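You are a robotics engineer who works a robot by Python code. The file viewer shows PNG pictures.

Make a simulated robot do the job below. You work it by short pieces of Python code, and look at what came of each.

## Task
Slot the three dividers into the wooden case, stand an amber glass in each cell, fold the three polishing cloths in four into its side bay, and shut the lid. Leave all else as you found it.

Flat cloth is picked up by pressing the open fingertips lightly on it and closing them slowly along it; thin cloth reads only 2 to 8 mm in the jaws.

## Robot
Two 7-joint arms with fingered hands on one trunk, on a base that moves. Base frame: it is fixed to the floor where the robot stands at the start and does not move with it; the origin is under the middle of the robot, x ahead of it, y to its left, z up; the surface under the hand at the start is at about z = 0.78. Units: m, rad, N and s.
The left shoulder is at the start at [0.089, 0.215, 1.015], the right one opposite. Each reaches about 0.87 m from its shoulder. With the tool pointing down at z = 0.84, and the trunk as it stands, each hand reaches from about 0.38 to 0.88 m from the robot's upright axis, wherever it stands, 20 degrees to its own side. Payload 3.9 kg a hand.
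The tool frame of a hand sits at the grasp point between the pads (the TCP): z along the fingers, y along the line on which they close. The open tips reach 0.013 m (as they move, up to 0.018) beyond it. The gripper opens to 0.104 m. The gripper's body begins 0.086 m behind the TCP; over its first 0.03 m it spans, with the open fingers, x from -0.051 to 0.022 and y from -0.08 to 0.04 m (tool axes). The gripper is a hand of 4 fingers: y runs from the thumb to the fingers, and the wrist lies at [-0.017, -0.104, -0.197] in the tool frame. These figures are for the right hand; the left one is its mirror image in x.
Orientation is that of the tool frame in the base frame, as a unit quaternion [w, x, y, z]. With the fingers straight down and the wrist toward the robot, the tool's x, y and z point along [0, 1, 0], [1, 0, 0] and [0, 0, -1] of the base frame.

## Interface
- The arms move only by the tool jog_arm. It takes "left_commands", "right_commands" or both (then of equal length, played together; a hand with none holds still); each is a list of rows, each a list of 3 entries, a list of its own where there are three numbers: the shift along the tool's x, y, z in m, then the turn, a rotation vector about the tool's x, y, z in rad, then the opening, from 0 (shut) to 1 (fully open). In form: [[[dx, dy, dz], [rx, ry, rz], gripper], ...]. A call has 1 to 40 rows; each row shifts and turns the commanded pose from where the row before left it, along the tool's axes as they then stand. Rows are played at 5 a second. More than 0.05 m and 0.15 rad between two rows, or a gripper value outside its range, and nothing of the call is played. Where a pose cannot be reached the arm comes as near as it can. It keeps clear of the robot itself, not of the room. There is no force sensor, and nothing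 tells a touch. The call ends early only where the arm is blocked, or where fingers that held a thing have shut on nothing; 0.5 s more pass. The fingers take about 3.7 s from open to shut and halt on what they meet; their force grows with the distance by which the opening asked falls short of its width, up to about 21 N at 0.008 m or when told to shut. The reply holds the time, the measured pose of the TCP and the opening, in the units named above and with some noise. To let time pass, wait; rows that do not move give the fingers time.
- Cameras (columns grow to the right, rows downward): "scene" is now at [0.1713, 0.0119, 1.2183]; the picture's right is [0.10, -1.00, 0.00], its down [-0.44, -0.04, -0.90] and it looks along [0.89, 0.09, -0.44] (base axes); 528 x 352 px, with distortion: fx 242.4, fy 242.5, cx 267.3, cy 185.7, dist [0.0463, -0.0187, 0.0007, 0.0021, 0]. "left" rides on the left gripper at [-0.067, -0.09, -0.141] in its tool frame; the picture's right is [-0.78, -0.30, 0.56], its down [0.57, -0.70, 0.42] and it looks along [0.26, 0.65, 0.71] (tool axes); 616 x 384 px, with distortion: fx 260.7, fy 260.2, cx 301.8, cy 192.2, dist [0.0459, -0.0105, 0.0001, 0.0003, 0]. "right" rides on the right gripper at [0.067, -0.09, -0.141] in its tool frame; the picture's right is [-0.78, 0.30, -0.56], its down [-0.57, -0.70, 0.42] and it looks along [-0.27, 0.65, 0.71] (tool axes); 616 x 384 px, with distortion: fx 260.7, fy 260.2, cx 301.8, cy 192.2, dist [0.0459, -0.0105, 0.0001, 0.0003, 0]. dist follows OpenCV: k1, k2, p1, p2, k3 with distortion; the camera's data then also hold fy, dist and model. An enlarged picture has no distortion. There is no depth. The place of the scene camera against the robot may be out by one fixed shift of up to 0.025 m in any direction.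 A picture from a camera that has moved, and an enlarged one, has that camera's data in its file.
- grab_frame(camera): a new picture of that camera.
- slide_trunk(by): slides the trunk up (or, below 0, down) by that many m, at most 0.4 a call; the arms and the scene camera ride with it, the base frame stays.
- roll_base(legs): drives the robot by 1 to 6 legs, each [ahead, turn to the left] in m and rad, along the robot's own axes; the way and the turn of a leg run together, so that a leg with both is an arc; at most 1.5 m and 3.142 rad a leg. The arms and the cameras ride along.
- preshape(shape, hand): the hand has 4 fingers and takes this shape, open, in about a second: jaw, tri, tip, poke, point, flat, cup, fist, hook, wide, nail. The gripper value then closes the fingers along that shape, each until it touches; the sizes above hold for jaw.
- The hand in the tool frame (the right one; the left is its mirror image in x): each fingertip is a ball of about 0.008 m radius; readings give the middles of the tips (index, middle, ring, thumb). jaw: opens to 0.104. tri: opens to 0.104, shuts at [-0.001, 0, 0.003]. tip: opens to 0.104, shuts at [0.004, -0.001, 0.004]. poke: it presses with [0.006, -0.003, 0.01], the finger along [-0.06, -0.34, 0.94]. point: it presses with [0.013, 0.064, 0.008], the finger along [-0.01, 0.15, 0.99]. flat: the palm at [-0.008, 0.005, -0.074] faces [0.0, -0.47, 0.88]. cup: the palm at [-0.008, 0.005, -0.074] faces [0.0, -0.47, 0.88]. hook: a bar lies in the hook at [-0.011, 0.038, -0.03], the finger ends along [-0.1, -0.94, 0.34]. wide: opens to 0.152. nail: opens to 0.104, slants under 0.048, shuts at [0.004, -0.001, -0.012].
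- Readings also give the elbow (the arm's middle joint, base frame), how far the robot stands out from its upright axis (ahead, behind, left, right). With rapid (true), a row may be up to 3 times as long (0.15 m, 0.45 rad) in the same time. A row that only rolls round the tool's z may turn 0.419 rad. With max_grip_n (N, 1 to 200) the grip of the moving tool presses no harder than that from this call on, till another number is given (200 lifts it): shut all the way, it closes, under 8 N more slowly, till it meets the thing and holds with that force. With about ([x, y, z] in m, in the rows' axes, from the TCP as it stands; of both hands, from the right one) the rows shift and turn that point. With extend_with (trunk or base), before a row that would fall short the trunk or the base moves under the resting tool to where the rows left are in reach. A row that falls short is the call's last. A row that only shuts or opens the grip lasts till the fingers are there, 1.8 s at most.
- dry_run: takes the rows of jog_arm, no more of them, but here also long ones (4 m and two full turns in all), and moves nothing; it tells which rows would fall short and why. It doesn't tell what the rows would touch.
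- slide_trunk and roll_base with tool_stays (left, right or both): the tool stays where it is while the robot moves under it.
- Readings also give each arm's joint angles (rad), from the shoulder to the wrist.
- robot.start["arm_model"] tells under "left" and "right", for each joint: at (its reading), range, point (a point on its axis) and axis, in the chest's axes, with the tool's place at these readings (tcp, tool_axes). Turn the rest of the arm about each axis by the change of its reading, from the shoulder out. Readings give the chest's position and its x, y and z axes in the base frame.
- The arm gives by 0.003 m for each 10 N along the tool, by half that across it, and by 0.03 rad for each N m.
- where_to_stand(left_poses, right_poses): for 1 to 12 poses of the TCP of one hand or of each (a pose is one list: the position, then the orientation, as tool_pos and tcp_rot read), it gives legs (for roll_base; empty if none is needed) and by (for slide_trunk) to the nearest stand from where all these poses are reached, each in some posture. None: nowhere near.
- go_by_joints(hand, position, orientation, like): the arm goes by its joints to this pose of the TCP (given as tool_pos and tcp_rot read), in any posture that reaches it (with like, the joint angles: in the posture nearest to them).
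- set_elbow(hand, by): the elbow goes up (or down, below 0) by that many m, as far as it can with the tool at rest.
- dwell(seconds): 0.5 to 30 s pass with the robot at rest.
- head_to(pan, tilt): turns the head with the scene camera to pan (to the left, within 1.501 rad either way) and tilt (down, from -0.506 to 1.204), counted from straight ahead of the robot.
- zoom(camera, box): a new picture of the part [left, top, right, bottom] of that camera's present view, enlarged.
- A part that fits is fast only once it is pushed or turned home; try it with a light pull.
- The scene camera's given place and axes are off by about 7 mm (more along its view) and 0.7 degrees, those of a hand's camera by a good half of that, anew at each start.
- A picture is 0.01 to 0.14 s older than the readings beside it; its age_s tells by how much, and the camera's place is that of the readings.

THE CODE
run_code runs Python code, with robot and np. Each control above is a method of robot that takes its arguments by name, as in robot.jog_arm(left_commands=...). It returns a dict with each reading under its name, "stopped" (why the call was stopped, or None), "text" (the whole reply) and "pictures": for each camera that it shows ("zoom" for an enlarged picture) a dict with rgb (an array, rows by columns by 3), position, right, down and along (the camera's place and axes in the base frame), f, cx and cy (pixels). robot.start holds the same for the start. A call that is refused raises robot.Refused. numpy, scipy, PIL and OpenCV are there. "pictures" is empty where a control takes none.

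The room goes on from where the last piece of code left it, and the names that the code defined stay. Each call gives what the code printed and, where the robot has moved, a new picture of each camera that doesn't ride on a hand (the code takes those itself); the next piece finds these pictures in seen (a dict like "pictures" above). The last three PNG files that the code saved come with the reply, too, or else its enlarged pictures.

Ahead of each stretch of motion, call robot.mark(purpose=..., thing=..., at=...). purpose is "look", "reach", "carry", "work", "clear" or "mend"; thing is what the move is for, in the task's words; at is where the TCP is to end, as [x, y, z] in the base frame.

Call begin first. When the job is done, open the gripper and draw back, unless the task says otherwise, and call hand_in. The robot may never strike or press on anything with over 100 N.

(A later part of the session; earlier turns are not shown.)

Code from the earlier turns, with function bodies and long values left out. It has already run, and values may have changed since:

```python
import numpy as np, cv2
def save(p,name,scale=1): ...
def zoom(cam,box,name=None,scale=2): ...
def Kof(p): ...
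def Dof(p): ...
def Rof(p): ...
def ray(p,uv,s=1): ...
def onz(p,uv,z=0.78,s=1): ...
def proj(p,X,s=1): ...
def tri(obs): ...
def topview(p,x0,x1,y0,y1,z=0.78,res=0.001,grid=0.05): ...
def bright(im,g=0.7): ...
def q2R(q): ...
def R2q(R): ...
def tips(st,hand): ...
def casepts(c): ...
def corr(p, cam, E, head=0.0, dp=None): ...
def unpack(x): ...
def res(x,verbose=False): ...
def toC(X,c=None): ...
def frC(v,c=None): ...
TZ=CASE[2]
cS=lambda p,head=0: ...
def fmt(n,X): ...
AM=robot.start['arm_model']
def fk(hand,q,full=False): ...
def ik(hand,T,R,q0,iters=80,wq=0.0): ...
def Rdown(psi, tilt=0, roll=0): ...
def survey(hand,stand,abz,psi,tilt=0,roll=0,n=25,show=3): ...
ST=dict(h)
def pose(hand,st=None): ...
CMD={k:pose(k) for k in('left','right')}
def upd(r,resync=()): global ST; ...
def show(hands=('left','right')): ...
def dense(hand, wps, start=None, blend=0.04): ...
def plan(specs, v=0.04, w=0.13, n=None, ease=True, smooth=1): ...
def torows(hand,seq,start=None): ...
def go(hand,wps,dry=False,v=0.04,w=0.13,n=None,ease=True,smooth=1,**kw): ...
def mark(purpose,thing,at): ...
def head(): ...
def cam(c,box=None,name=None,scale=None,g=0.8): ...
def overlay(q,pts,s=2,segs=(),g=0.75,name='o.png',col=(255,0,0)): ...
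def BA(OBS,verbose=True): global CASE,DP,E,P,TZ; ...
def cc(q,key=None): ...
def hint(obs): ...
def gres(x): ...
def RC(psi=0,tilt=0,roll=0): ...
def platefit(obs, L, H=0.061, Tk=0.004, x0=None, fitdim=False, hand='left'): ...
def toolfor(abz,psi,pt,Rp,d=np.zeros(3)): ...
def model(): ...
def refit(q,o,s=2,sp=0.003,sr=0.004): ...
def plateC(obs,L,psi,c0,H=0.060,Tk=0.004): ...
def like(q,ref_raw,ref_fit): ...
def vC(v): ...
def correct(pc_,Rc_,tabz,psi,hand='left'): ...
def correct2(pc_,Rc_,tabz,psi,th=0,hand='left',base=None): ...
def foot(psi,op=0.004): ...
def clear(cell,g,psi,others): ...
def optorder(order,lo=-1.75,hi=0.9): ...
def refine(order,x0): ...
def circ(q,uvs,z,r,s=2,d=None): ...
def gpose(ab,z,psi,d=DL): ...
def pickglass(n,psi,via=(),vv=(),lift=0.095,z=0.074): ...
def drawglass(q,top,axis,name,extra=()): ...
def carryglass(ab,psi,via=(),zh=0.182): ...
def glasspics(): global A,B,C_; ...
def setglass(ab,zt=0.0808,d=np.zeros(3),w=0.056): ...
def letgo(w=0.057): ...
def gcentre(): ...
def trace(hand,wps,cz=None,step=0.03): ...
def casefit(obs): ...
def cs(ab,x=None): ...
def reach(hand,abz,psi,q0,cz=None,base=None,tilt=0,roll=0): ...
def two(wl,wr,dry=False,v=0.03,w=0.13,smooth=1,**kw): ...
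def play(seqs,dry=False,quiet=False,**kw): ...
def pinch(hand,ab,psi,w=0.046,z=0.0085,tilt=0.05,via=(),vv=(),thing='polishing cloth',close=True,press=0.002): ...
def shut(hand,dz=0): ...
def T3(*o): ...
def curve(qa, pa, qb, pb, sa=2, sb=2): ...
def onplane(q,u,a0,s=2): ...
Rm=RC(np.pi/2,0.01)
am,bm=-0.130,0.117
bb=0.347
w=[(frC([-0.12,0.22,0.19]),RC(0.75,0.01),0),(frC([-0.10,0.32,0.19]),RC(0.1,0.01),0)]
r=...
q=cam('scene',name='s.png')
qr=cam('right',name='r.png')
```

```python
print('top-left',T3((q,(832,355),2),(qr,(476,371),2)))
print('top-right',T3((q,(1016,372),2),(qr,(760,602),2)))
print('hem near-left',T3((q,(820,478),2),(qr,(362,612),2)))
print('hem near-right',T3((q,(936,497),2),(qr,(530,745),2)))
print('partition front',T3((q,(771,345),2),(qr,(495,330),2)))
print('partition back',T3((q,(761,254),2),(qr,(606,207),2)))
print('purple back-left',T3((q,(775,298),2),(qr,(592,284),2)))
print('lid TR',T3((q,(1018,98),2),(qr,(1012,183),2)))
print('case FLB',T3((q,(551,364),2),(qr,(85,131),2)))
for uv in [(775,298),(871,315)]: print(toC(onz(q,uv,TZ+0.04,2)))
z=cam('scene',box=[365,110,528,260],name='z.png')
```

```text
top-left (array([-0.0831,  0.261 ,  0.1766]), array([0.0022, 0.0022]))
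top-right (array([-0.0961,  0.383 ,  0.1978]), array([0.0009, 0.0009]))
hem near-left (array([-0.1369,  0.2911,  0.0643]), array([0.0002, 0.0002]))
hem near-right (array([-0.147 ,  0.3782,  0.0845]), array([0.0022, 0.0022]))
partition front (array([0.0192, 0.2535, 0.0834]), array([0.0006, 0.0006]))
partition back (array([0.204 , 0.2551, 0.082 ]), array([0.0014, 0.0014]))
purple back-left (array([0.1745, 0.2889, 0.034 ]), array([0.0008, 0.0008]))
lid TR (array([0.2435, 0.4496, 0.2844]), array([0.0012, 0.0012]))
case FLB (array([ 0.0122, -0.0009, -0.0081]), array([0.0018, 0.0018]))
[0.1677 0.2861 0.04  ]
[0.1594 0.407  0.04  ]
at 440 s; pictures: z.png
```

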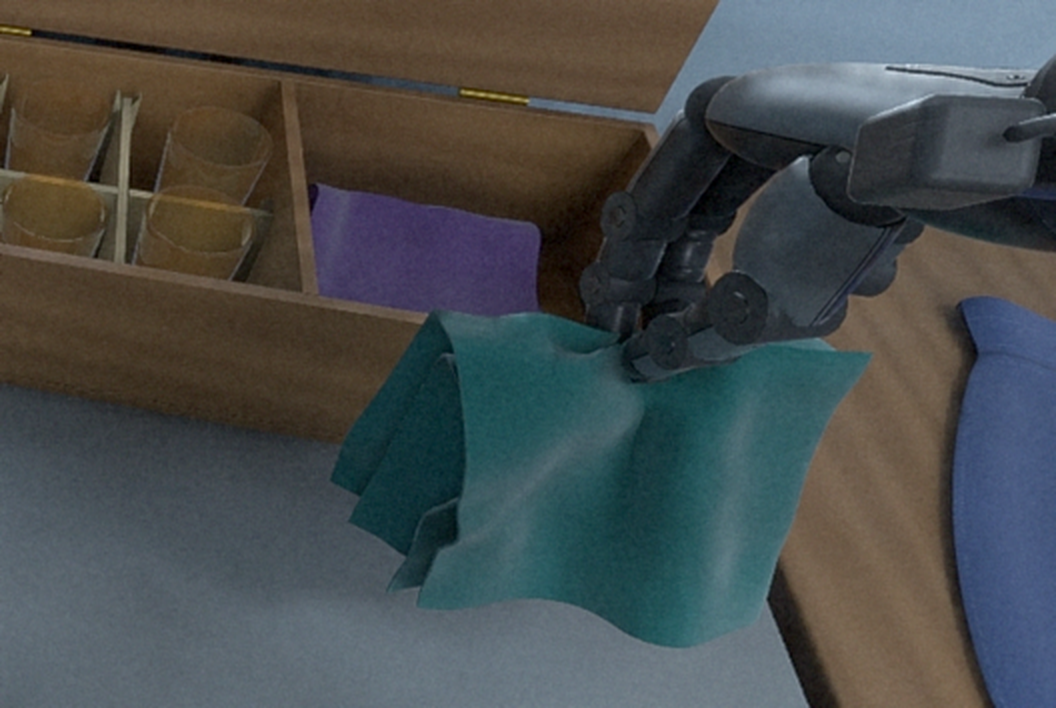

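```python
bb=0.345
mark('carry','teal polishing cloth',frC([0.148,bb,0.059]))
path=[(-0.03,0.184,0.1),(0.025,0.165,0.12),(0.058,0.137,0.15),(0.088,0.108,0.19),(0.116,0.08,0.22),(0.137,0.064,0.22),(0.148,0.059,0.22)]
w=[(frC([a,bb,z_]),RC(0,t_),0) for a,z_,t_ in path]
r=go('right',w,dry=True,v=0.013)
if 'every row' in r['text']:
    r=go('right',w,v=0.013)
q=cam('scene',name='s.png');qr=cam('right',name='r.png');z=cam('scene',box=[365,110,485,200],name='z.png')
```

```text
dry 25 every row is in reach
right fingertips at the last pose, as now bent (base frame): [[0.838, -0.056, 0.844], [0.833, -0.074, 0.844], [0.803, -0.089, 0.907], [0.823, -0.062, 0.843]]
right pos [ 0.8263 -0.0617  0.8454] C [0.1471 0.3446 0.0595] err [-0.0009  0.0005  0.0005] rot [ 0.004  0.002 -0.003] w 0.0023 q [1.4, 1.192, -1.717, 1.588, 0.726, -0.593, 1.356] elb [-0.3   0.51  0.33]
t 445.8 stopped None base [0.1221, 0.2884, -0.108] chest [0.121, 0.2896, 1.0787]
at 446 s; pictures: scene, s.png, r.png, z.png
```

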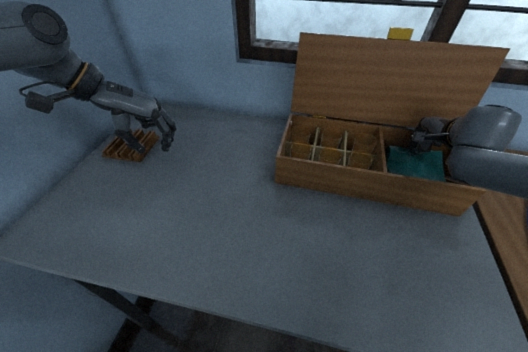

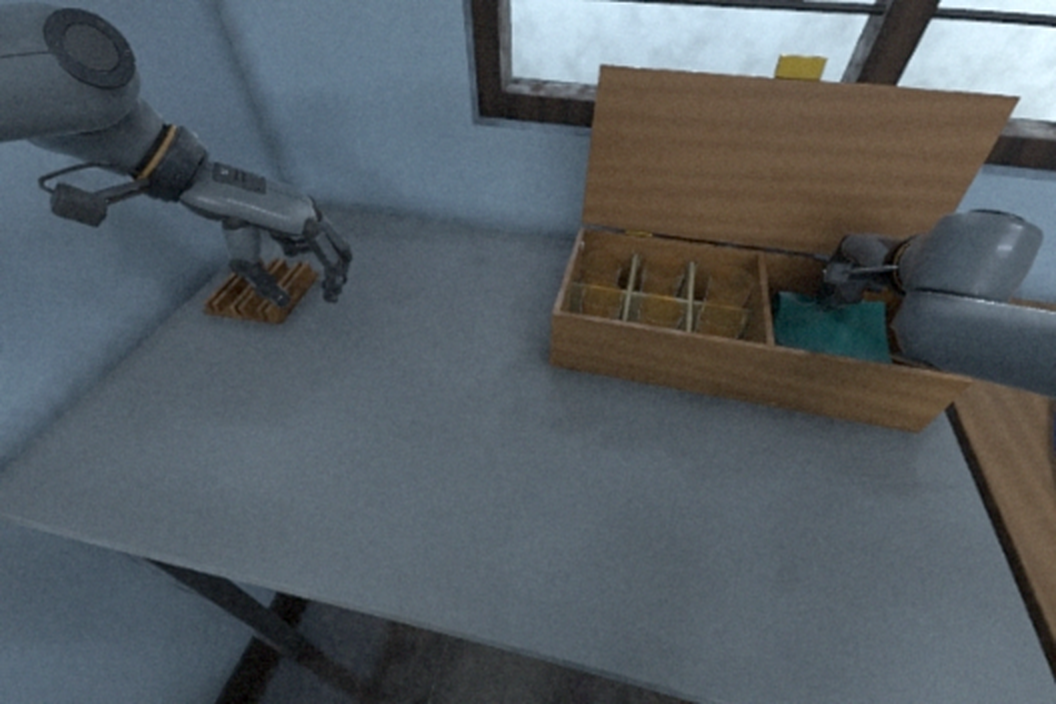

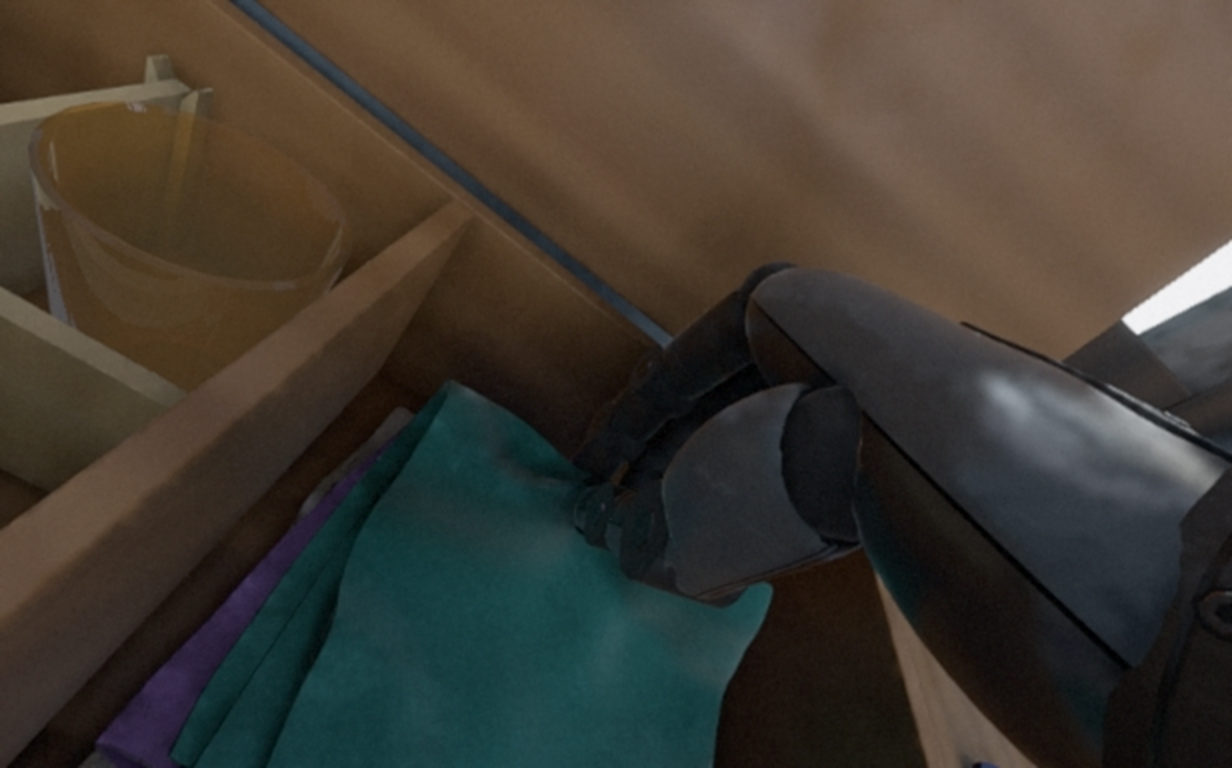

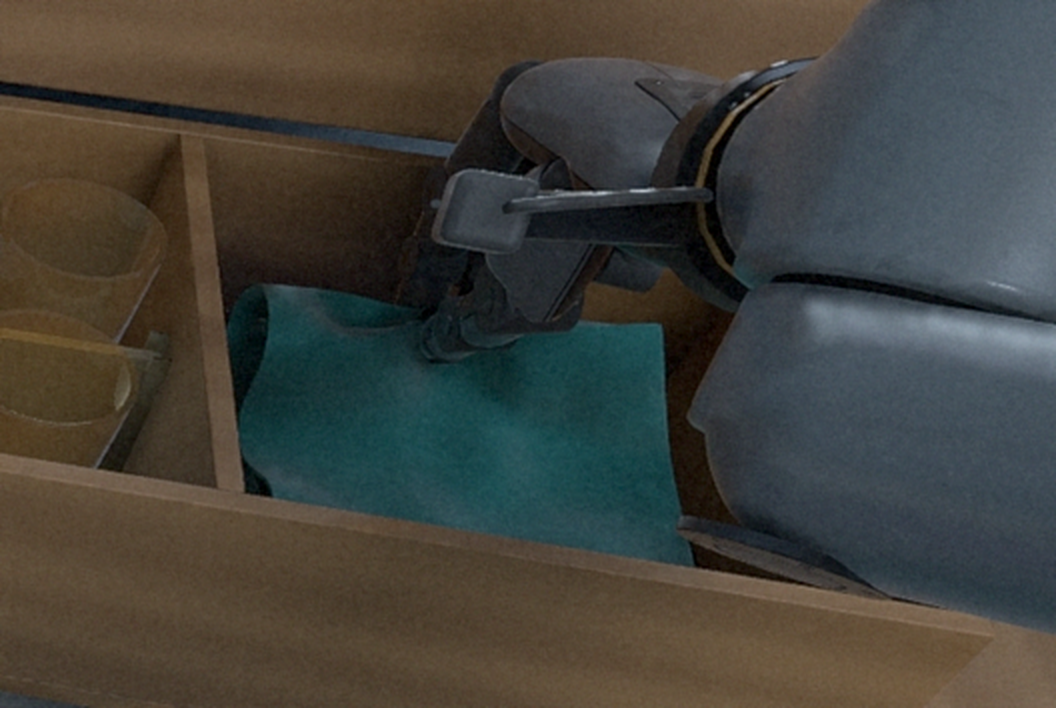

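```python
mark('clear','teal polishing cloth',frC([0.075,0.337,0.19]))
R_=RC(0,0.22)
r=play({'right':[(frC([a,bb,0.059]),R_,g) for a,g in ((0.147,0.1),(0.145,0.18),(0.144,0.22),(0.144,0.22))]})
w=[(frC([0.143,bb,0.10]),R_,0.22),(frC([0.118,bb-0.003,0.15]),RC(0.08,0.22),0.25),(frC([0.075,0.335,0.195]),RC(0.2,0.22),0.3)]
r=go('right',w,v=0.022)
q=cam('scene',name='s.png');zr=cam('right',box=[110,180,400,384],name='zr.png');z=cam('scene',box=[365,110,485,200],name='z.png')
```

```text
right pos [ 0.8229 -0.0618  0.8449] C [0.1437 0.3452 0.059 ] err [-0.0003 -0.0002  0.    ] rot [ 0.003  0.    -0.003] w 0.0236 q [1.395, 1.203, -1.714, 1.606, 0.712, -0.597, 1.367] elb [-0.3   0.52  0.33]
t 447.1 stopped None base [0.1221, 0.2884, -0.108] chest [0.1209, 0.2896, 1.0787]
right pos [ 0.7545 -0.0414  0.9812] C [0.0731 0.3348 0.1953] err [-0.0018  0.0005  0.0003] rot [-0.001 -0.001 -0.001] w 0.0315 q [1.646, 1.525, -1.667, 1.965, 1.121, -0.668, 0.944] elb [-0.37  0.55  0.4 ]
t 449.2 stopped None base [0.1221, 0.2884, -0.108] chest [0.1208, 0.2896, 1.0787]
at 449 s; pictures: scene, s.png, zr.png, z.png
```

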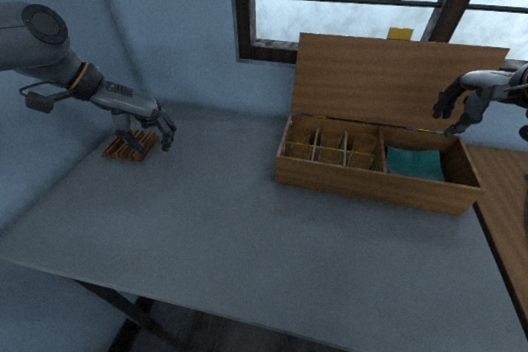

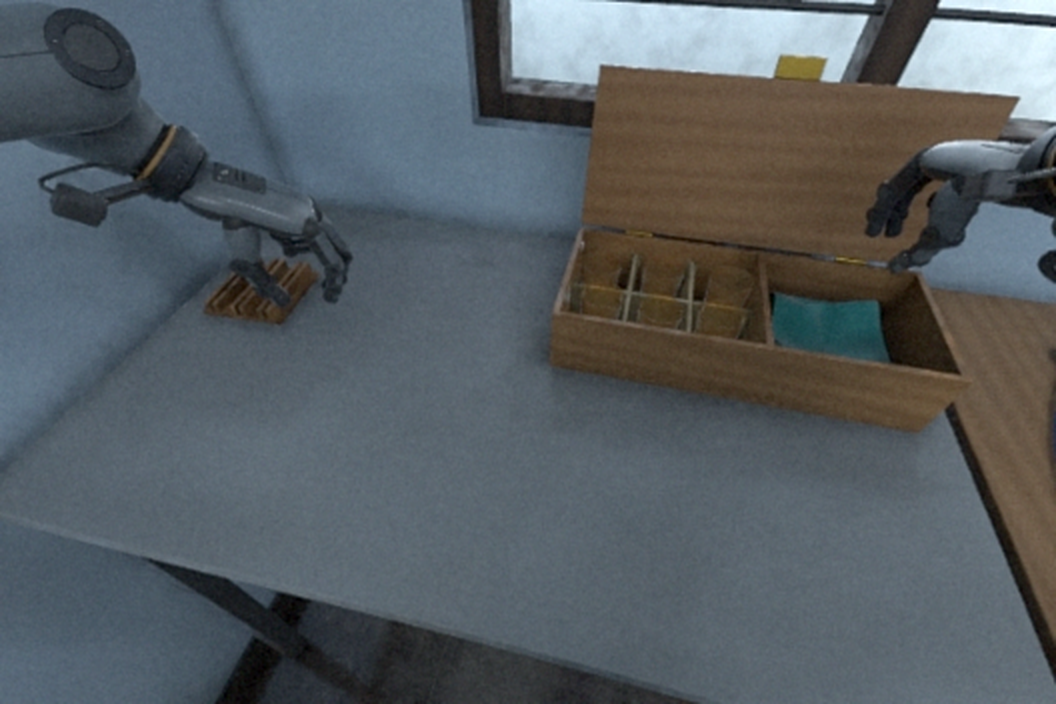

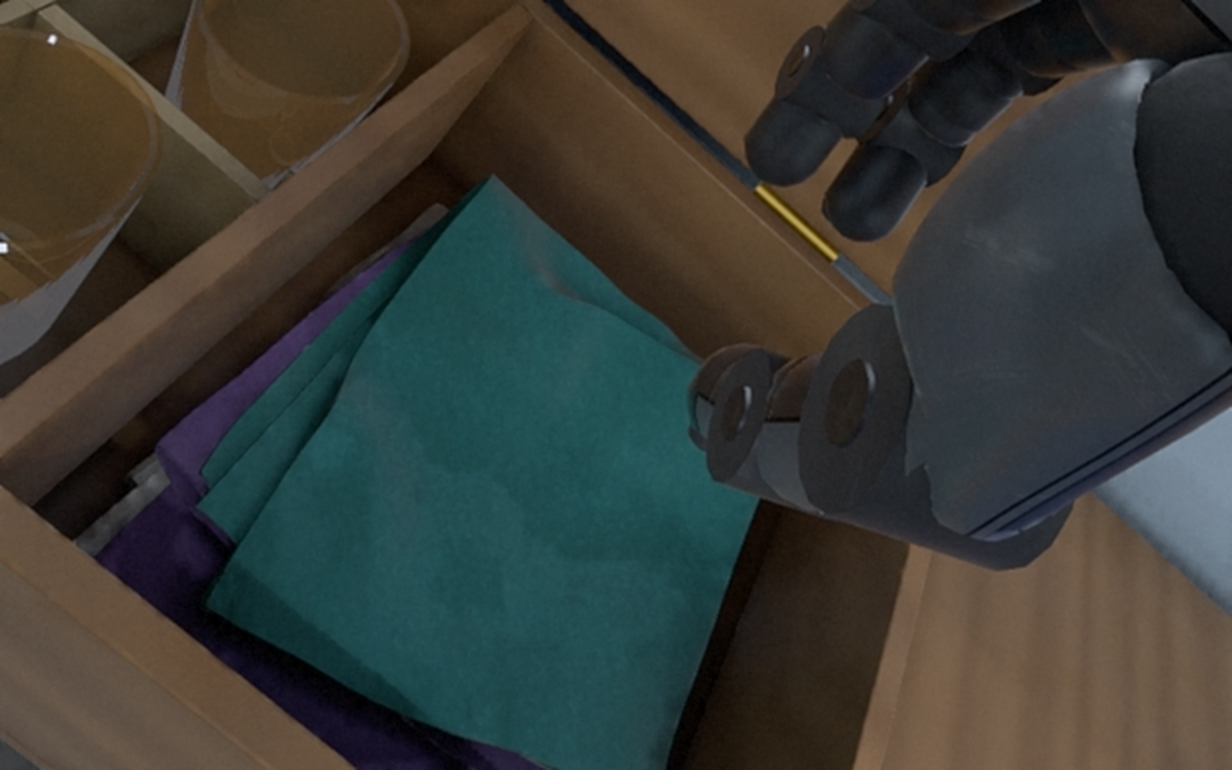

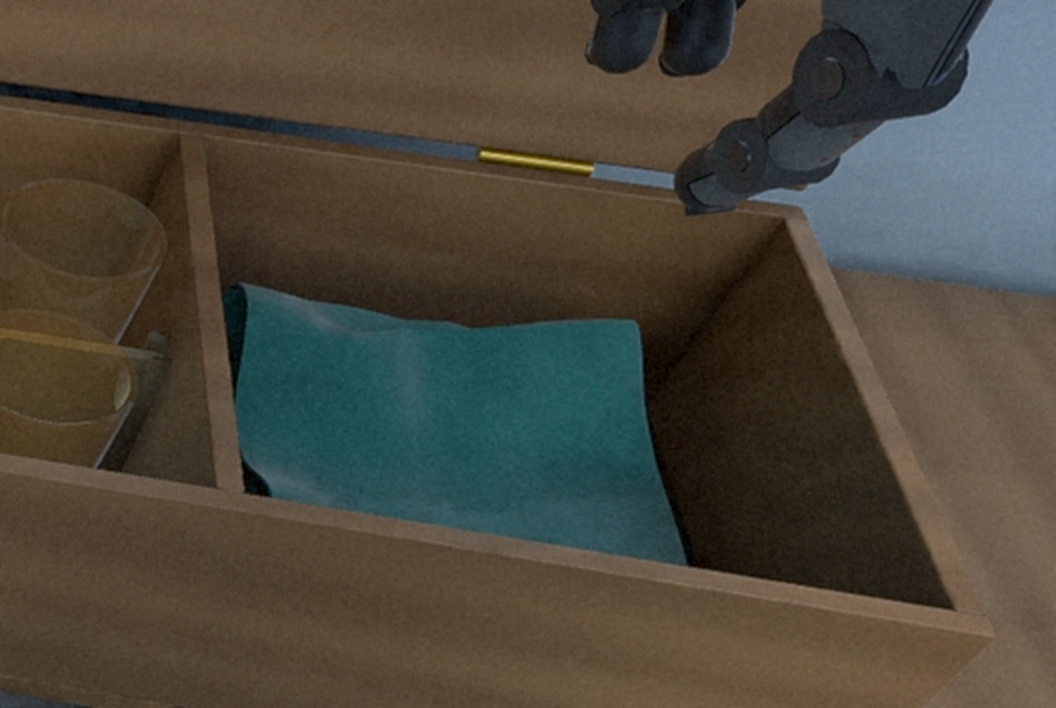

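```python
print('teal back-left',T3((z,(241,284),2),(zr,(492,176),2)))
for uv in [(492,176),(205,606),(201,474),(199,507),(758,502),(668,765)]:
    print(uv,toC(onz(zr,uv,TZ+0.045,2)))
print('hinge R left end',T3((z,(479,155),2),(zr,(758,188),2)),'right end',T3((z,(593,169),2),(zr,(836,259),2)))
zt=cam('scene',box=[370,15,430,55],name='zt.png')
ql=cam('left',name='l.png');qr=cam('right',name='r.png')
```

```text
teal back-left (array([0.1677, 0.2821, 0.0485]), array([0.0008, 0.0008]))
(492, 176) [0.1698 0.2826 0.045 ]
(205, 606) [0.0303 0.3028 0.045 ]
(201, 474) [0.0496 0.2822 0.045 ]
(199, 507) [0.0441 0.2871 0.045 ]
(758, 502) [0.1414 0.4162 0.045 ]
(668, 765) [0.064  0.4204 0.045 ]
hinge R left end (array([0.207 , 0.3512, 0.0875]), array([0.0011, 0.0011])) right end (array([0.2047, 0.3873, 0.0894]), array([0.0013, 0.0013]))
at 449 s; pictures: zt.png, l.png, r.png
```

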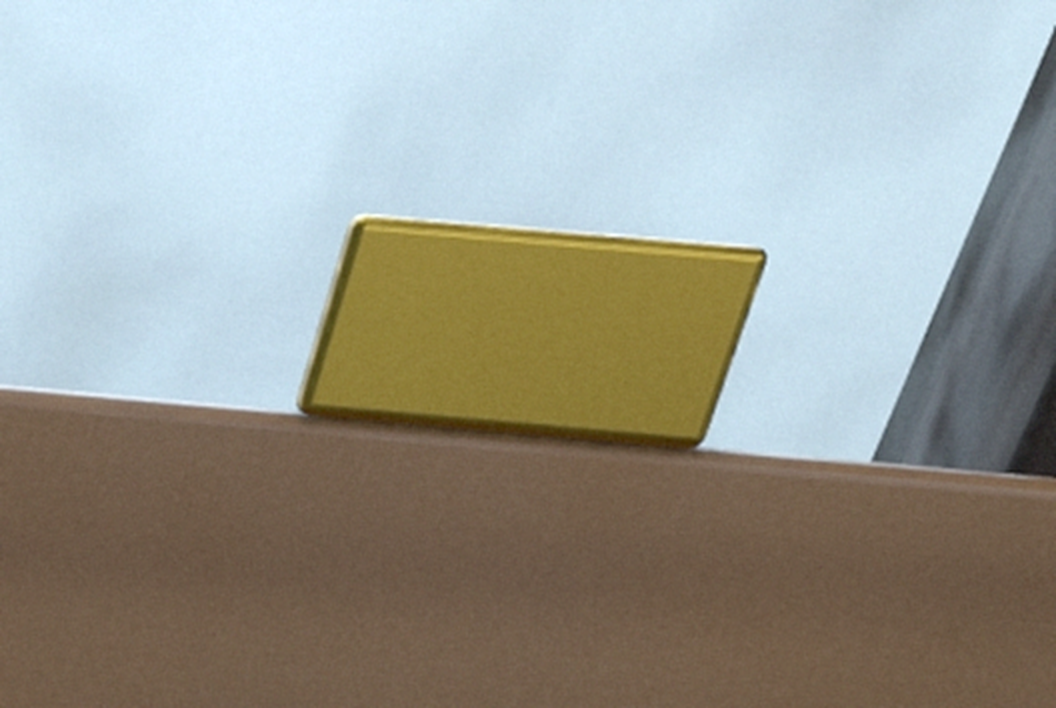

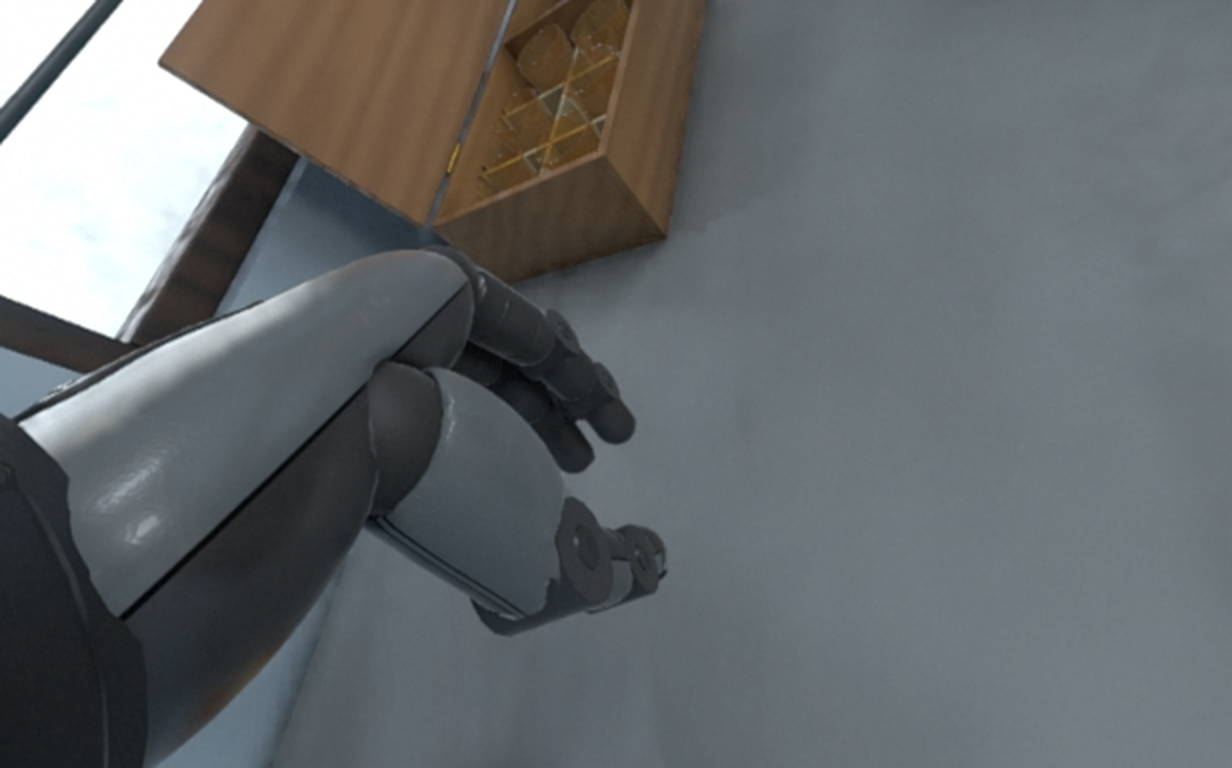

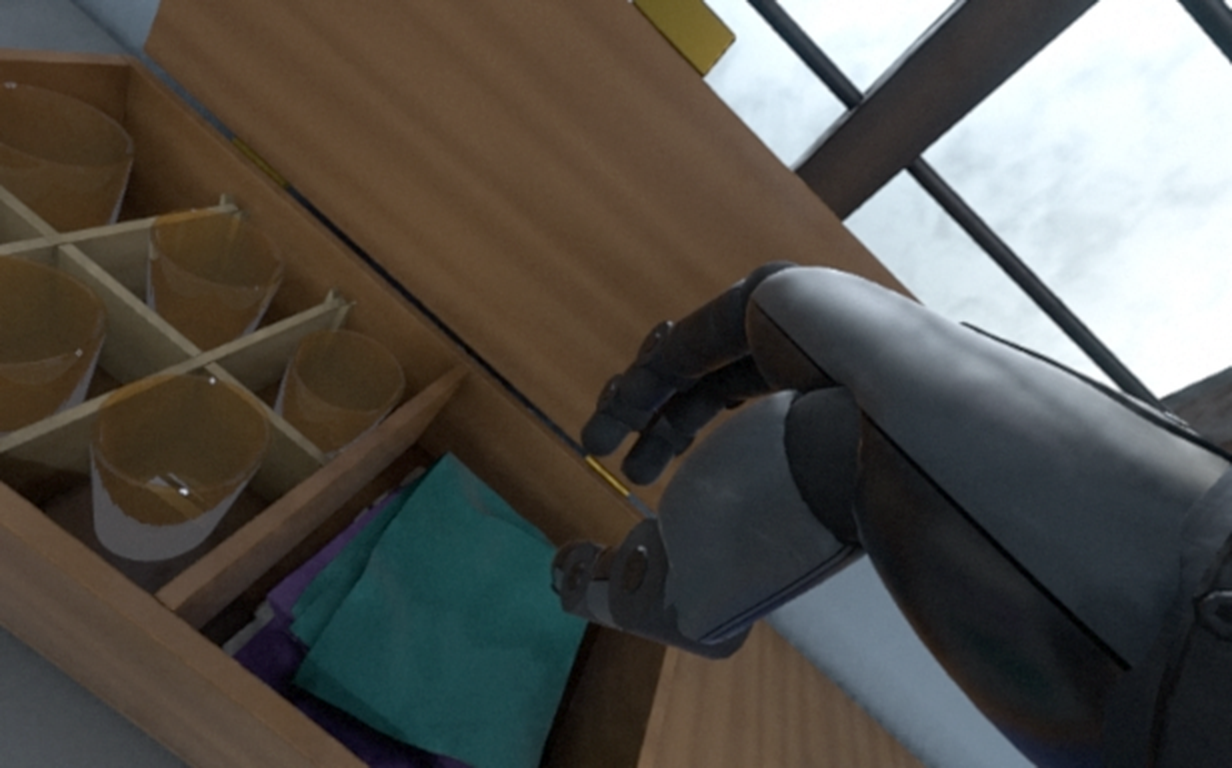

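```python
print('tab TR',T3((zt,(765,252),2),(qr,(736,38),2)))
print('tab BR',T3((zt,(700,446),2),(qr,(704,76),2)))
print('tab BL',T3((zt,(305,412),2),(qr,(633,2),2)))
print('lid TL',T3((q,(601,66),2),(ql,(160,64),2)))
print('lid BL',T3((q,(582,224),2),(ql,(425,226),2)),T3((qr,(145,50),2),(ql,(425,226),2)))
print('case FLT',T3((q,(553,310),2),(ql,(604,152),2)))
print('case FLB',T3((q,(551,364),2),(ql,(667,237),2)))
print('case BLT',T3((q,(579,230),2),(ql,(433,228),2)))
print('hinge L',T3((q,(639,234),2),(ql,(453,159),2)),T3((qr,(260,163),2),(ql,(453,159),2)),T3((qr,(260,163),2),(q,(639,234),2)))
for uv in [(360,216),(765,252),(700,446),(305,412)]: print(uv,onplane(zt,uv,0.245))
zl=cam('left',box=[60,0,360,150],name='zl.png')
print(ST['stands out'] if 'stands out' in ST else [k for k in ST])
```

```text
tab TR (array([0.253 , 0.2506, 0.3052]), array([0.0007, 0.0007]))
tab BR (array([0.2465, 0.2505, 0.2852]), array([0.0003, 0.0003]))
tab BL (array([0.2498, 0.2022, 0.2842]), array([0.0004, 0.0004]))
lid TL (array([0.2498, 0.001 , 0.2837]), array([0.0004, 0.0004]))
lid BL (array([0.2078, 0.001 , 0.0942]), array([0.0009, 0.0009])) (array([0.2098, 0.0031, 0.0922]), array([0.0018, 0.0018]))
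case FLT (array([ 0.009 , -0.0018,  0.093 ]), array([0.0013, 0.0013]))
case FLB (array([ 0.01  , -0.001 , -0.0033]), array([0.0003, 0.0003]))
case BLT (array([ 0.1987, -0.0016,  0.0903]), array([0.0016, 0.0016]))
hinge L (array([0.2057, 0.085 , 0.0919]), array([0.0015, 0.0015])) (array([0.2063, 0.0864, 0.0906]), array([0.0024, 0.0024])) (array([0.207 , 0.0854, 0.0882]), array([0.001, 0.001]))
(360, 216) [0.245  0.2002 0.3083]
(765, 252) [0.245  0.2489 0.3079]
(700, 446) [0.245  0.2502 0.2859]
(305, 412) [0.245  0.2014 0.2859]
[0.72, 0.24, 0.56, 0.54]
at 449 s; pictures: zl.png
```

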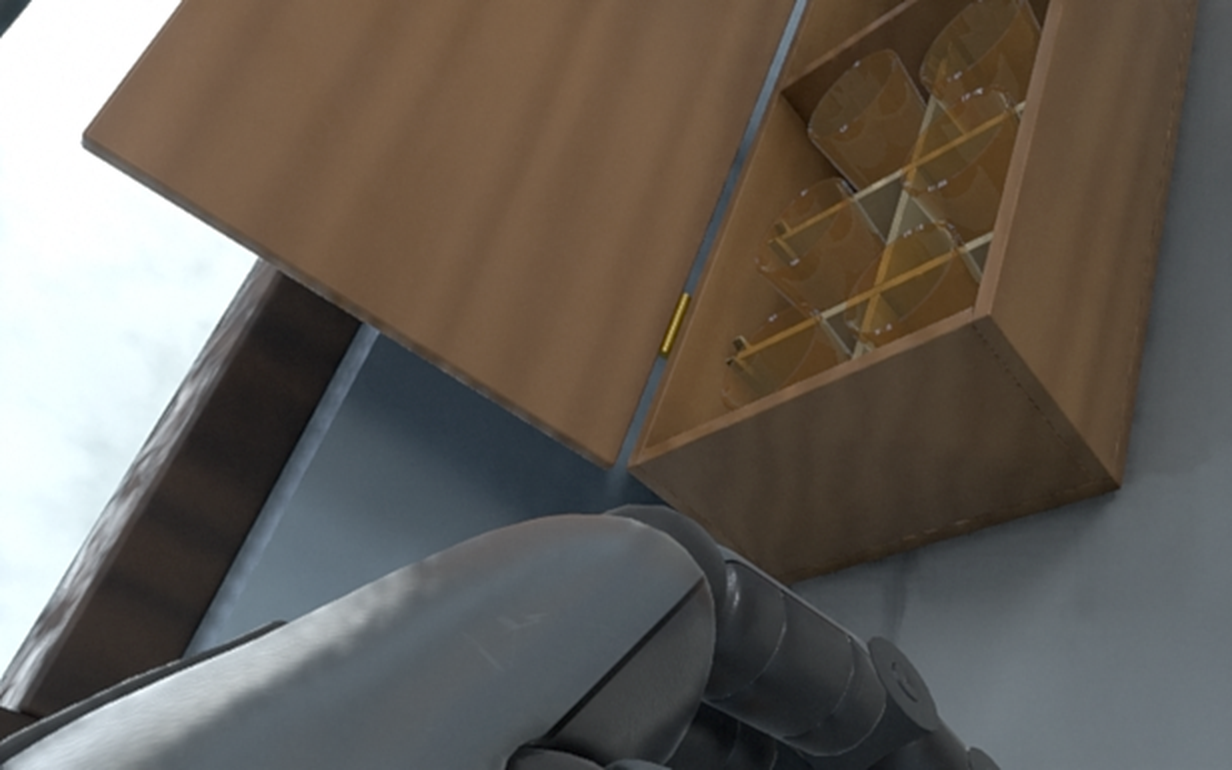

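```python
Hh=np.array([0.205,0.093]);bt=0.226
A0,A1=np.radians(-13.6),np.radians(88.6)   # angle of the lid's mid-plane from upright, + toward the robot
def lidpose(A):
    s=np.clip((A-A0)/(A1-A0),0,1.05);t_=0.45+(0.80-0.45)*s
    r_=np.interp(s,[0,0.3,0.6,1.0],[0.203,0.207,0.206,0.2005])
    c=Hh+r_*np.array([-np.sin(A),np.cos(A)])
    R_=RC(0,t_);return frC([c[0],bt,c[1]])-0.003*R_[:,2],R_
app=[(frC([0.12,0.275,0.29]),RC(0.08,0.36),0.35),(frC([0.19,0.235,0.33]),RC(0,0.45),0.4),(frC([0.245,bt,0.323]),RC(0,0.45),0.4)]
arc=[(*lidpose(A),0.17) for A in np.linspace(A0,A1,15)]
qq=np.array(ST['right_joint angles']);ch=np.array(ST['chest position'],float);Rc=np.array(ST['chest axes']).T;rg=np.array(AM['right']['range'])
_,_,pts,axs=fk('right',qq,True);print('now axis6',np.round(toC(ch+Rc@axs[5])-toC(ch),2))
for P_,R_,g in app+arc:
    qq,e=ik('right',Rc.T@(P_-ch),Rc.T@R_,qq,150);_,_,pts,axs=fk('right',qq,True);pc=toC(pts@Rc.T+ch)
    print(np.round(toC(P_),3),'e%.4f'%e,'m%.2f'%np.minimum(qq-rg[:,0],rg[:,1]-qq).min(),np.round(qq,2),'elb',np.round(pc[3],2),'wr',np.round(pc[5],2),'ax6',np.round(toC(ch+Rc@axs[5])-toC(ch),2))
r=go('right',app+arc,dry=True,v=0.03)
zw=cam('scene',box=[400,0,500,66],name='zw.png')
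```

```text
now axis6 [0.63 0.47 0.62]
[0.12  0.275 0.29 ] e0.0001 m0.69 [ 1.76  1.33 -1.59  1.83  1.02 -0.84  1.16] elb [-0.33  0.52  0.42] wr [-0.05  0.3   0.44] ax6 [0.52 0.36 0.77]
[0.19  0.235 0.33 ] e0.0001 m0.98 [ 1.79  1.05 -1.58  1.49  0.96 -0.87  1.21] elb [-0.27  0.45  0.42] wr [0.01 0.25 0.46] ax6 [0.43 0.35 0.83]
[0.245 0.226 0.323] e0.0000 m0.97 [ 1.78  0.84 -1.59  1.16  1.04 -0.78  1.08] elb [-0.24  0.4   0.4 ] wr [0.07 0.24 0.45] ax6 [0.4  0.47 0.78]
[0.251 0.226 0.293] e0.0001 m0.95 [ 1.74  0.83 -1.61  1.15  0.99 -0.74  1.13] elb [-0.24  0.4   0.39] wr [0.07 0.24 0.42] ax6 [0.41 0.43 0.8 ]
[0.226 0.226 0.298] e0.0001 m0.96 [ 1.74  0.93 -1.61  1.33  0.89 -0.78  1.24] elb [-0.25  0.43  0.4 ] wr [0.04 0.24 0.43] ax6 [0.41 0.32 0.85]
[0.2   0.226 0.301] e0.0001 m0.96 [ 1.74  1.03 -1.61  1.5   0.8  -0.82  1.34] elb [-0.27  0.45  0.4 ] wr [0.01 0.24 0.42] ax6 [0.4  0.23 0.89]
[0.174 0.226 0.299] e0.0001 m0.87 [ 1.72  1.11 -1.6   1.64  0.71 -0.87  1.42] elb [-0.28  0.47  0.4 ] wr [-0.01  0.24  0.42] ax6 [0.39 0.15 0.91]
[0.148 0.226 0.295] e0.0001 m0.74 [ 1.71  1.18 -1.6   1.78  0.63 -0.91  1.5 ] elb [-0.29  0.49  0.4 ] wr [-0.04  0.24  0.41] ax6 [0.37 0.07 0.93]
[0.123 0.226 0.286] e0.0001 m0.62 [ 1.68  1.24 -1.6   1.9   0.54 -0.95  1.58] elb [-0.3  0.5  0.4] wr [-0.07  0.24  0.39] ax6 [ 0.34 -0.    0.94]
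[0.099 0.226 0.274] e0.0001 m0.51 [ 1.65  1.29 -1.6   2.    0.45 -0.98  1.65] elb [-0.31  0.52  0.39] wr [-0.1   0.24  0.38] ax6 [ 0.32 -0.08  0.94]
[0.078 0.226 0.259] e0.0001 m0.42 [ 1.61  1.33 -1.61  2.1   0.35 -1.02  1.72] elb [-0.32  0.53  0.39] wr [-0.12  0.24  0.36] ax6 [ 0.29 -0.15  0.95]
[0.058 0.226 0.242] e0.0001 m0.34 [ 1.56  1.36 -1.63  2.17  0.25 -1.06  1.79] elb [-0.33  0.53  0.38] wr [-0.14  0.24  0.33] ax6 [ 0.27 -0.21  0.94]
[0.041 0.226 0.222] e0.0001 m0.29 [ 1.51  1.38 -1.65  2.22  0.13 -1.1   1.85] elb [-0.33  0.54  0.37] wr [-0.16  0.24  0.31] ax6 [ 0.24 -0.28  0.93]
[0.027 0.226 0.199] e0.0001 m0.26 [ 1.46  1.38 -1.68  2.26  0.02 -1.14  1.91] elb [-0.34  0.54  0.36] wr [-0.18  0.24  0.28] ax6 [ 0.21 -0.34  0.92]
[0.016 0.226 0.176] e0.0001 m0.24 [ 1.4   1.37 -1.71  2.27 -0.1  -1.18  1.97] elb [-0.33  0.54  0.35] wr [-0.19  0.24  0.25] ax6 [ 0.18 -0.39  0.9 ]
[0.008 0.226 0.151] e0.0001 m0.26 [ 1.34  1.34 -1.74  2.26 -0.21 -1.21  2.03] elb [-0.33  0.54  0.34] wr [-0.2   0.24  0.22] ax6 [ 0.16 -0.44  0.88]
[0.004 0.226 0.126] e0.0000 m0.29 [ 1.29  1.3  -1.77  2.22 -0.32 -1.25  2.09] elb [-0.33  0.54  0.32] wr [-0.21  0.24  0.19] ax6 [ 0.13 -0.49  0.86]
[0.002 0.226 0.1  ] e0.0000 m0.34 [ 1.24  1.26 -1.8   2.17 -0.41 -1.27  2.14] elb [-0.32  0.54  0.31] wr [-0.21  0.24  0.16] ax6 [ 0.11 -0.54  0.84]
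dry 25 every row is in reach
right fingertips at the last pose, as now bent (base frame): [[0.719, 0.083, 0.9], [0.716, 0.063, 0.9], [0.651, 0.053, 0.919], [0.684, 0.078, 0.867]]
at 449 s; pictures: scene, zw.png
```

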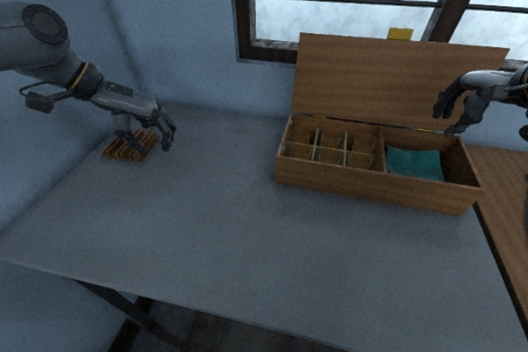

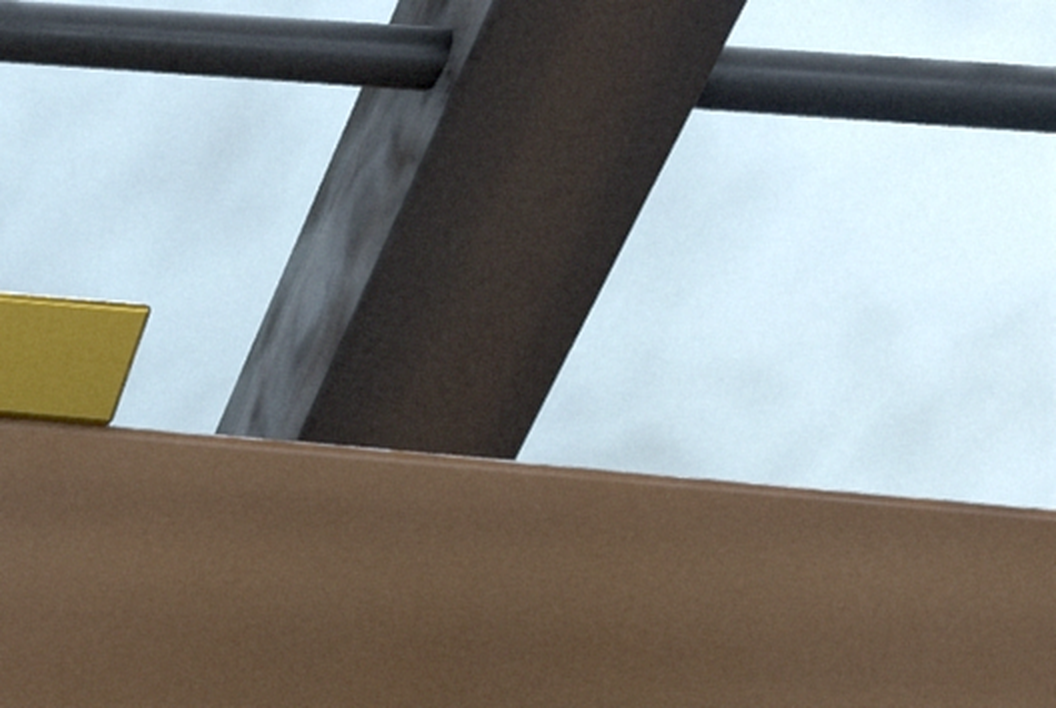

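```python
X,e=T3((zw,(445,58),2),(qr,(853,103),2));print(X,e)
if X[0]>0.33:
    mark('reach','lid',frC([0.245,bt,0.323]))
    r=go('right',app,v=0.03)
q=cam('scene',name='s.png');zr=cam('right',box=[200,150,400,330],name='zr.png');zt=cam('scene',box=[360,0,450,60],name='zt.png')
```

```text
[0.375  0.322  0.3255] [0.0022 0.0022]
right pos [0.9385 0.0427 1.1089] C [0.2433 0.2253 0.323 ] err [-0.0016  0.0009  0.    ] rot [ 0.004 -0.002 -0.004] w 0.041 q [1.787, 0.848, -1.602, 1.169, 1.051, -0.784, 1.077] elb [-0.24  0.41  0.41]
t 451.9 stopped None base [0.1221, 0.2884, -0.108] chest [0.121, 0.2896, 1.0788]
at 452 s; pictures: scene, s.png, zr.png, zt.png
```

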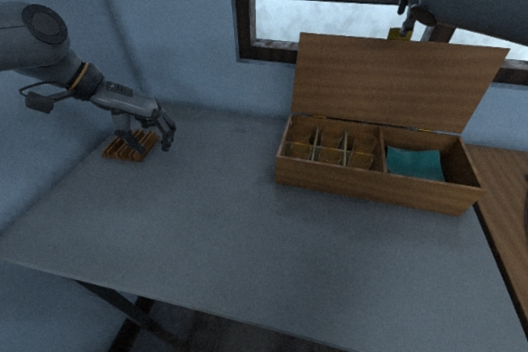

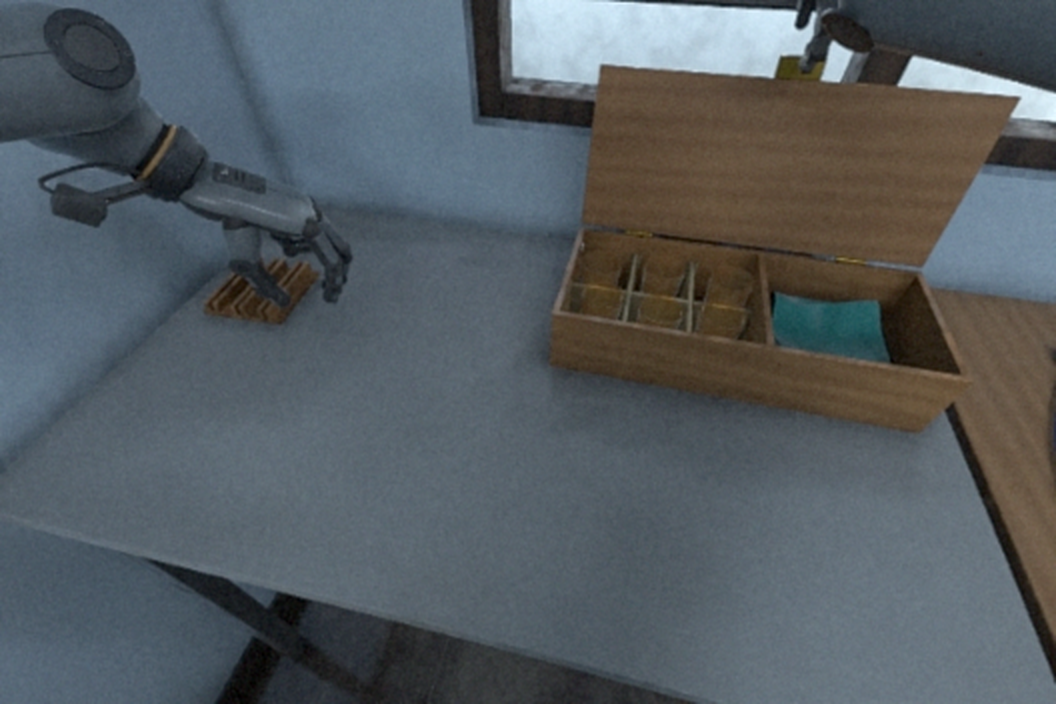

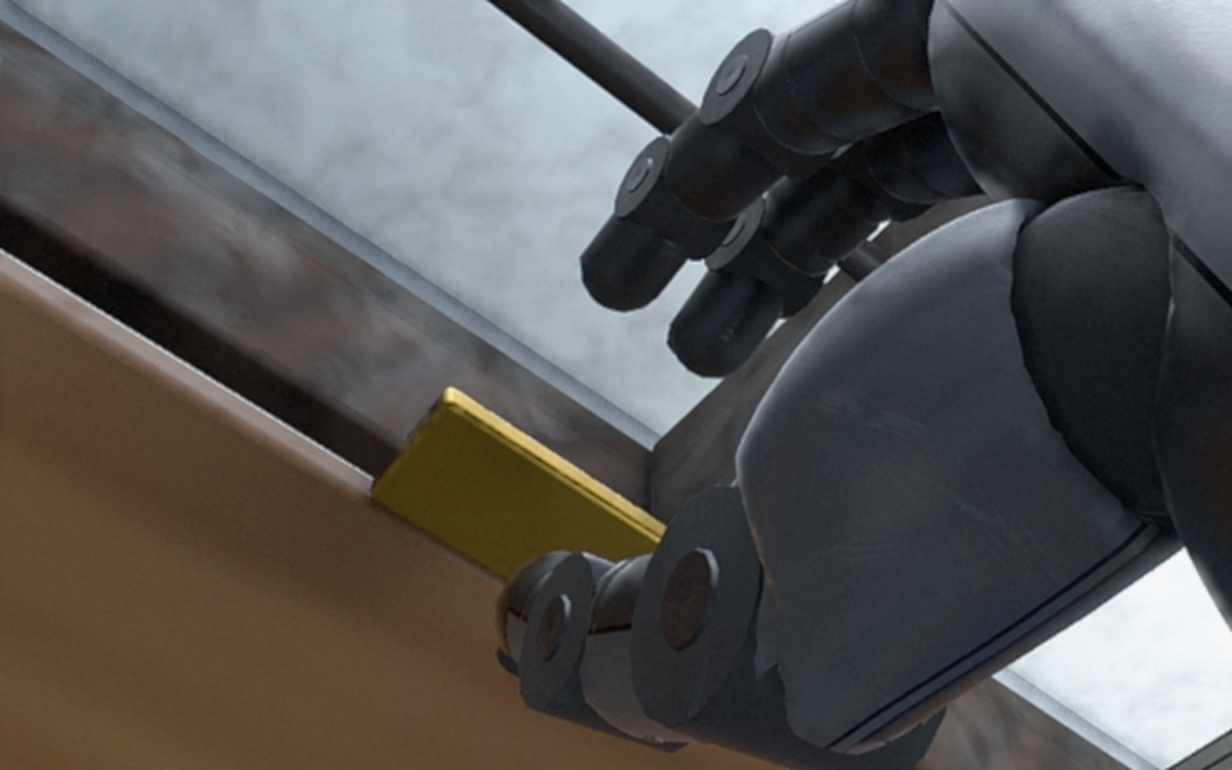

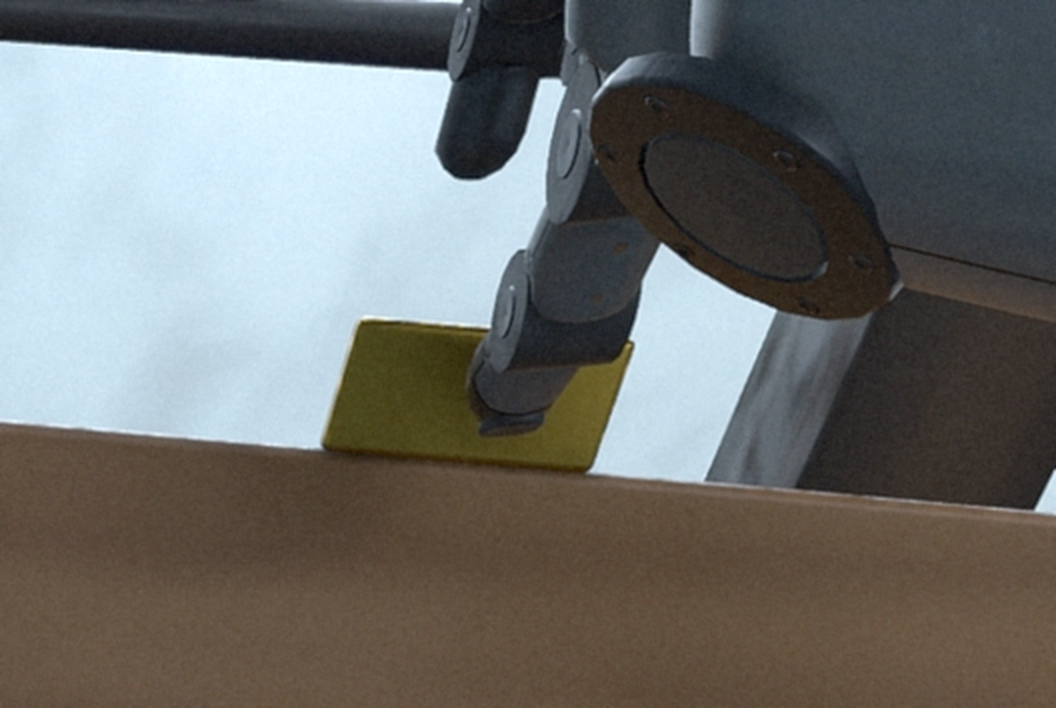

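```python
print('tab TL',T3((zt,(359,321),2),(zr,(447,398),2)))
print('tab BL',T3((zt,(324,447),2),(zr,(374,493),2)))
print('tab TL back',onplane(zr,(450,388),0.255))
print(toC(np.array(tips(ST,'right'))))
print(toC(lidpose(A0)[0]))
```

```text
tab TL (array([0.246 , 0.2006, 0.3078]), array([0.0004, 0.0004]))
tab BL (array([0.2423, 0.2012, 0.2874]), array([0.0006, 0.0006]))
tab TL back [0.255  0.2031 0.3032]
[[0.2717 0.2156 0.3318]
 [0.271  0.2362 0.3317]
 [0.214  0.2554 0.369 ]
 [0.2178 0.226  0.3072]]
[0.2514 0.226  0.293 ]
at 452 s; pictures: none, as the robot has not moved
```

```python
Hh=np.array([0.202,0.094]);A0=np.radians(-12.7)
P0,R0=lidpose(A0)
mark('reach','lid',P0)
r=go('right',[(P0+[0,0,0.012],R0,0.33),(P0,R0,0.22)],v=0.012)
r=play({'right':[(P0,R0,0.17)]*2})
zr0=cam('right',box=[200,150,400,330],name='zr0.png')
mark('work','lid',lidpose(A1)[0])
r=go('right',[(*lidpose(A),0.17) for A in np.linspace(A0,np.radians(14),6)[1:]],v=0.012)
print(ST['right_fingertips'])
q=cam('scene',name='s.png');zr=cam('right',box=[200,150,400,330],name='zr.png')
```

```text
right pos [0.939  0.0428 1.0807] C [0.2437 0.2252 0.2948] err [-0.0014  0.001   0.0001] rot [ 0.001 -0.001 -0.004] w 0.0258 q [1.758, 0.859, -1.639, 1.206, 0.986, -0.749, 1.159] elb [-0.24  0.41  0.4 ]
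t 453.1 stopped None base [0.1221, 0.2884, -0.108] chest [0.1209, 0.2895, 1.0791]
right pos [0.939  0.0429 1.081 ] C [0.2437 0.2251 0.2951] err [-0.0014  0.0011  0.0004] rot [ 0.002 -0.003 -0.004] w 0.0167 q [1.758, 0.857, -1.639, 1.206, 0.986, -0.749, 1.157] elb [-0.24  0.41  0.4 ]
t 454.2 stopped None base [0.1221, 0.2884, -0.108] chest [0.1209, 0.2896, 1.0791]
right pos [0.8452 0.0561 1.0836] C [0.149  0.2253 0.2977] err [-0.0014  0.0009  0.0008] rot [-0.     0.001  0.   ] w 0.0175 q [1.728, 1.176, -1.609, 1.77, 0.654, -0.902, 1.492] elb [-0.29  0.49  0.41]
t 456.6 stopped None base [0.1221, 0.2884, -0.108] chest [0.1208, 0.2896, 1.0783]
[[0.0082, 0.0159, 0.0042], [-0.0109, 0.0175, 0.0051], [-0.0295, -0.0069, -0.054], [0.0005, -0.0177, 0.0036]]
at 457 s; pictures: scene, zr0.png, s.png, zr.png
```

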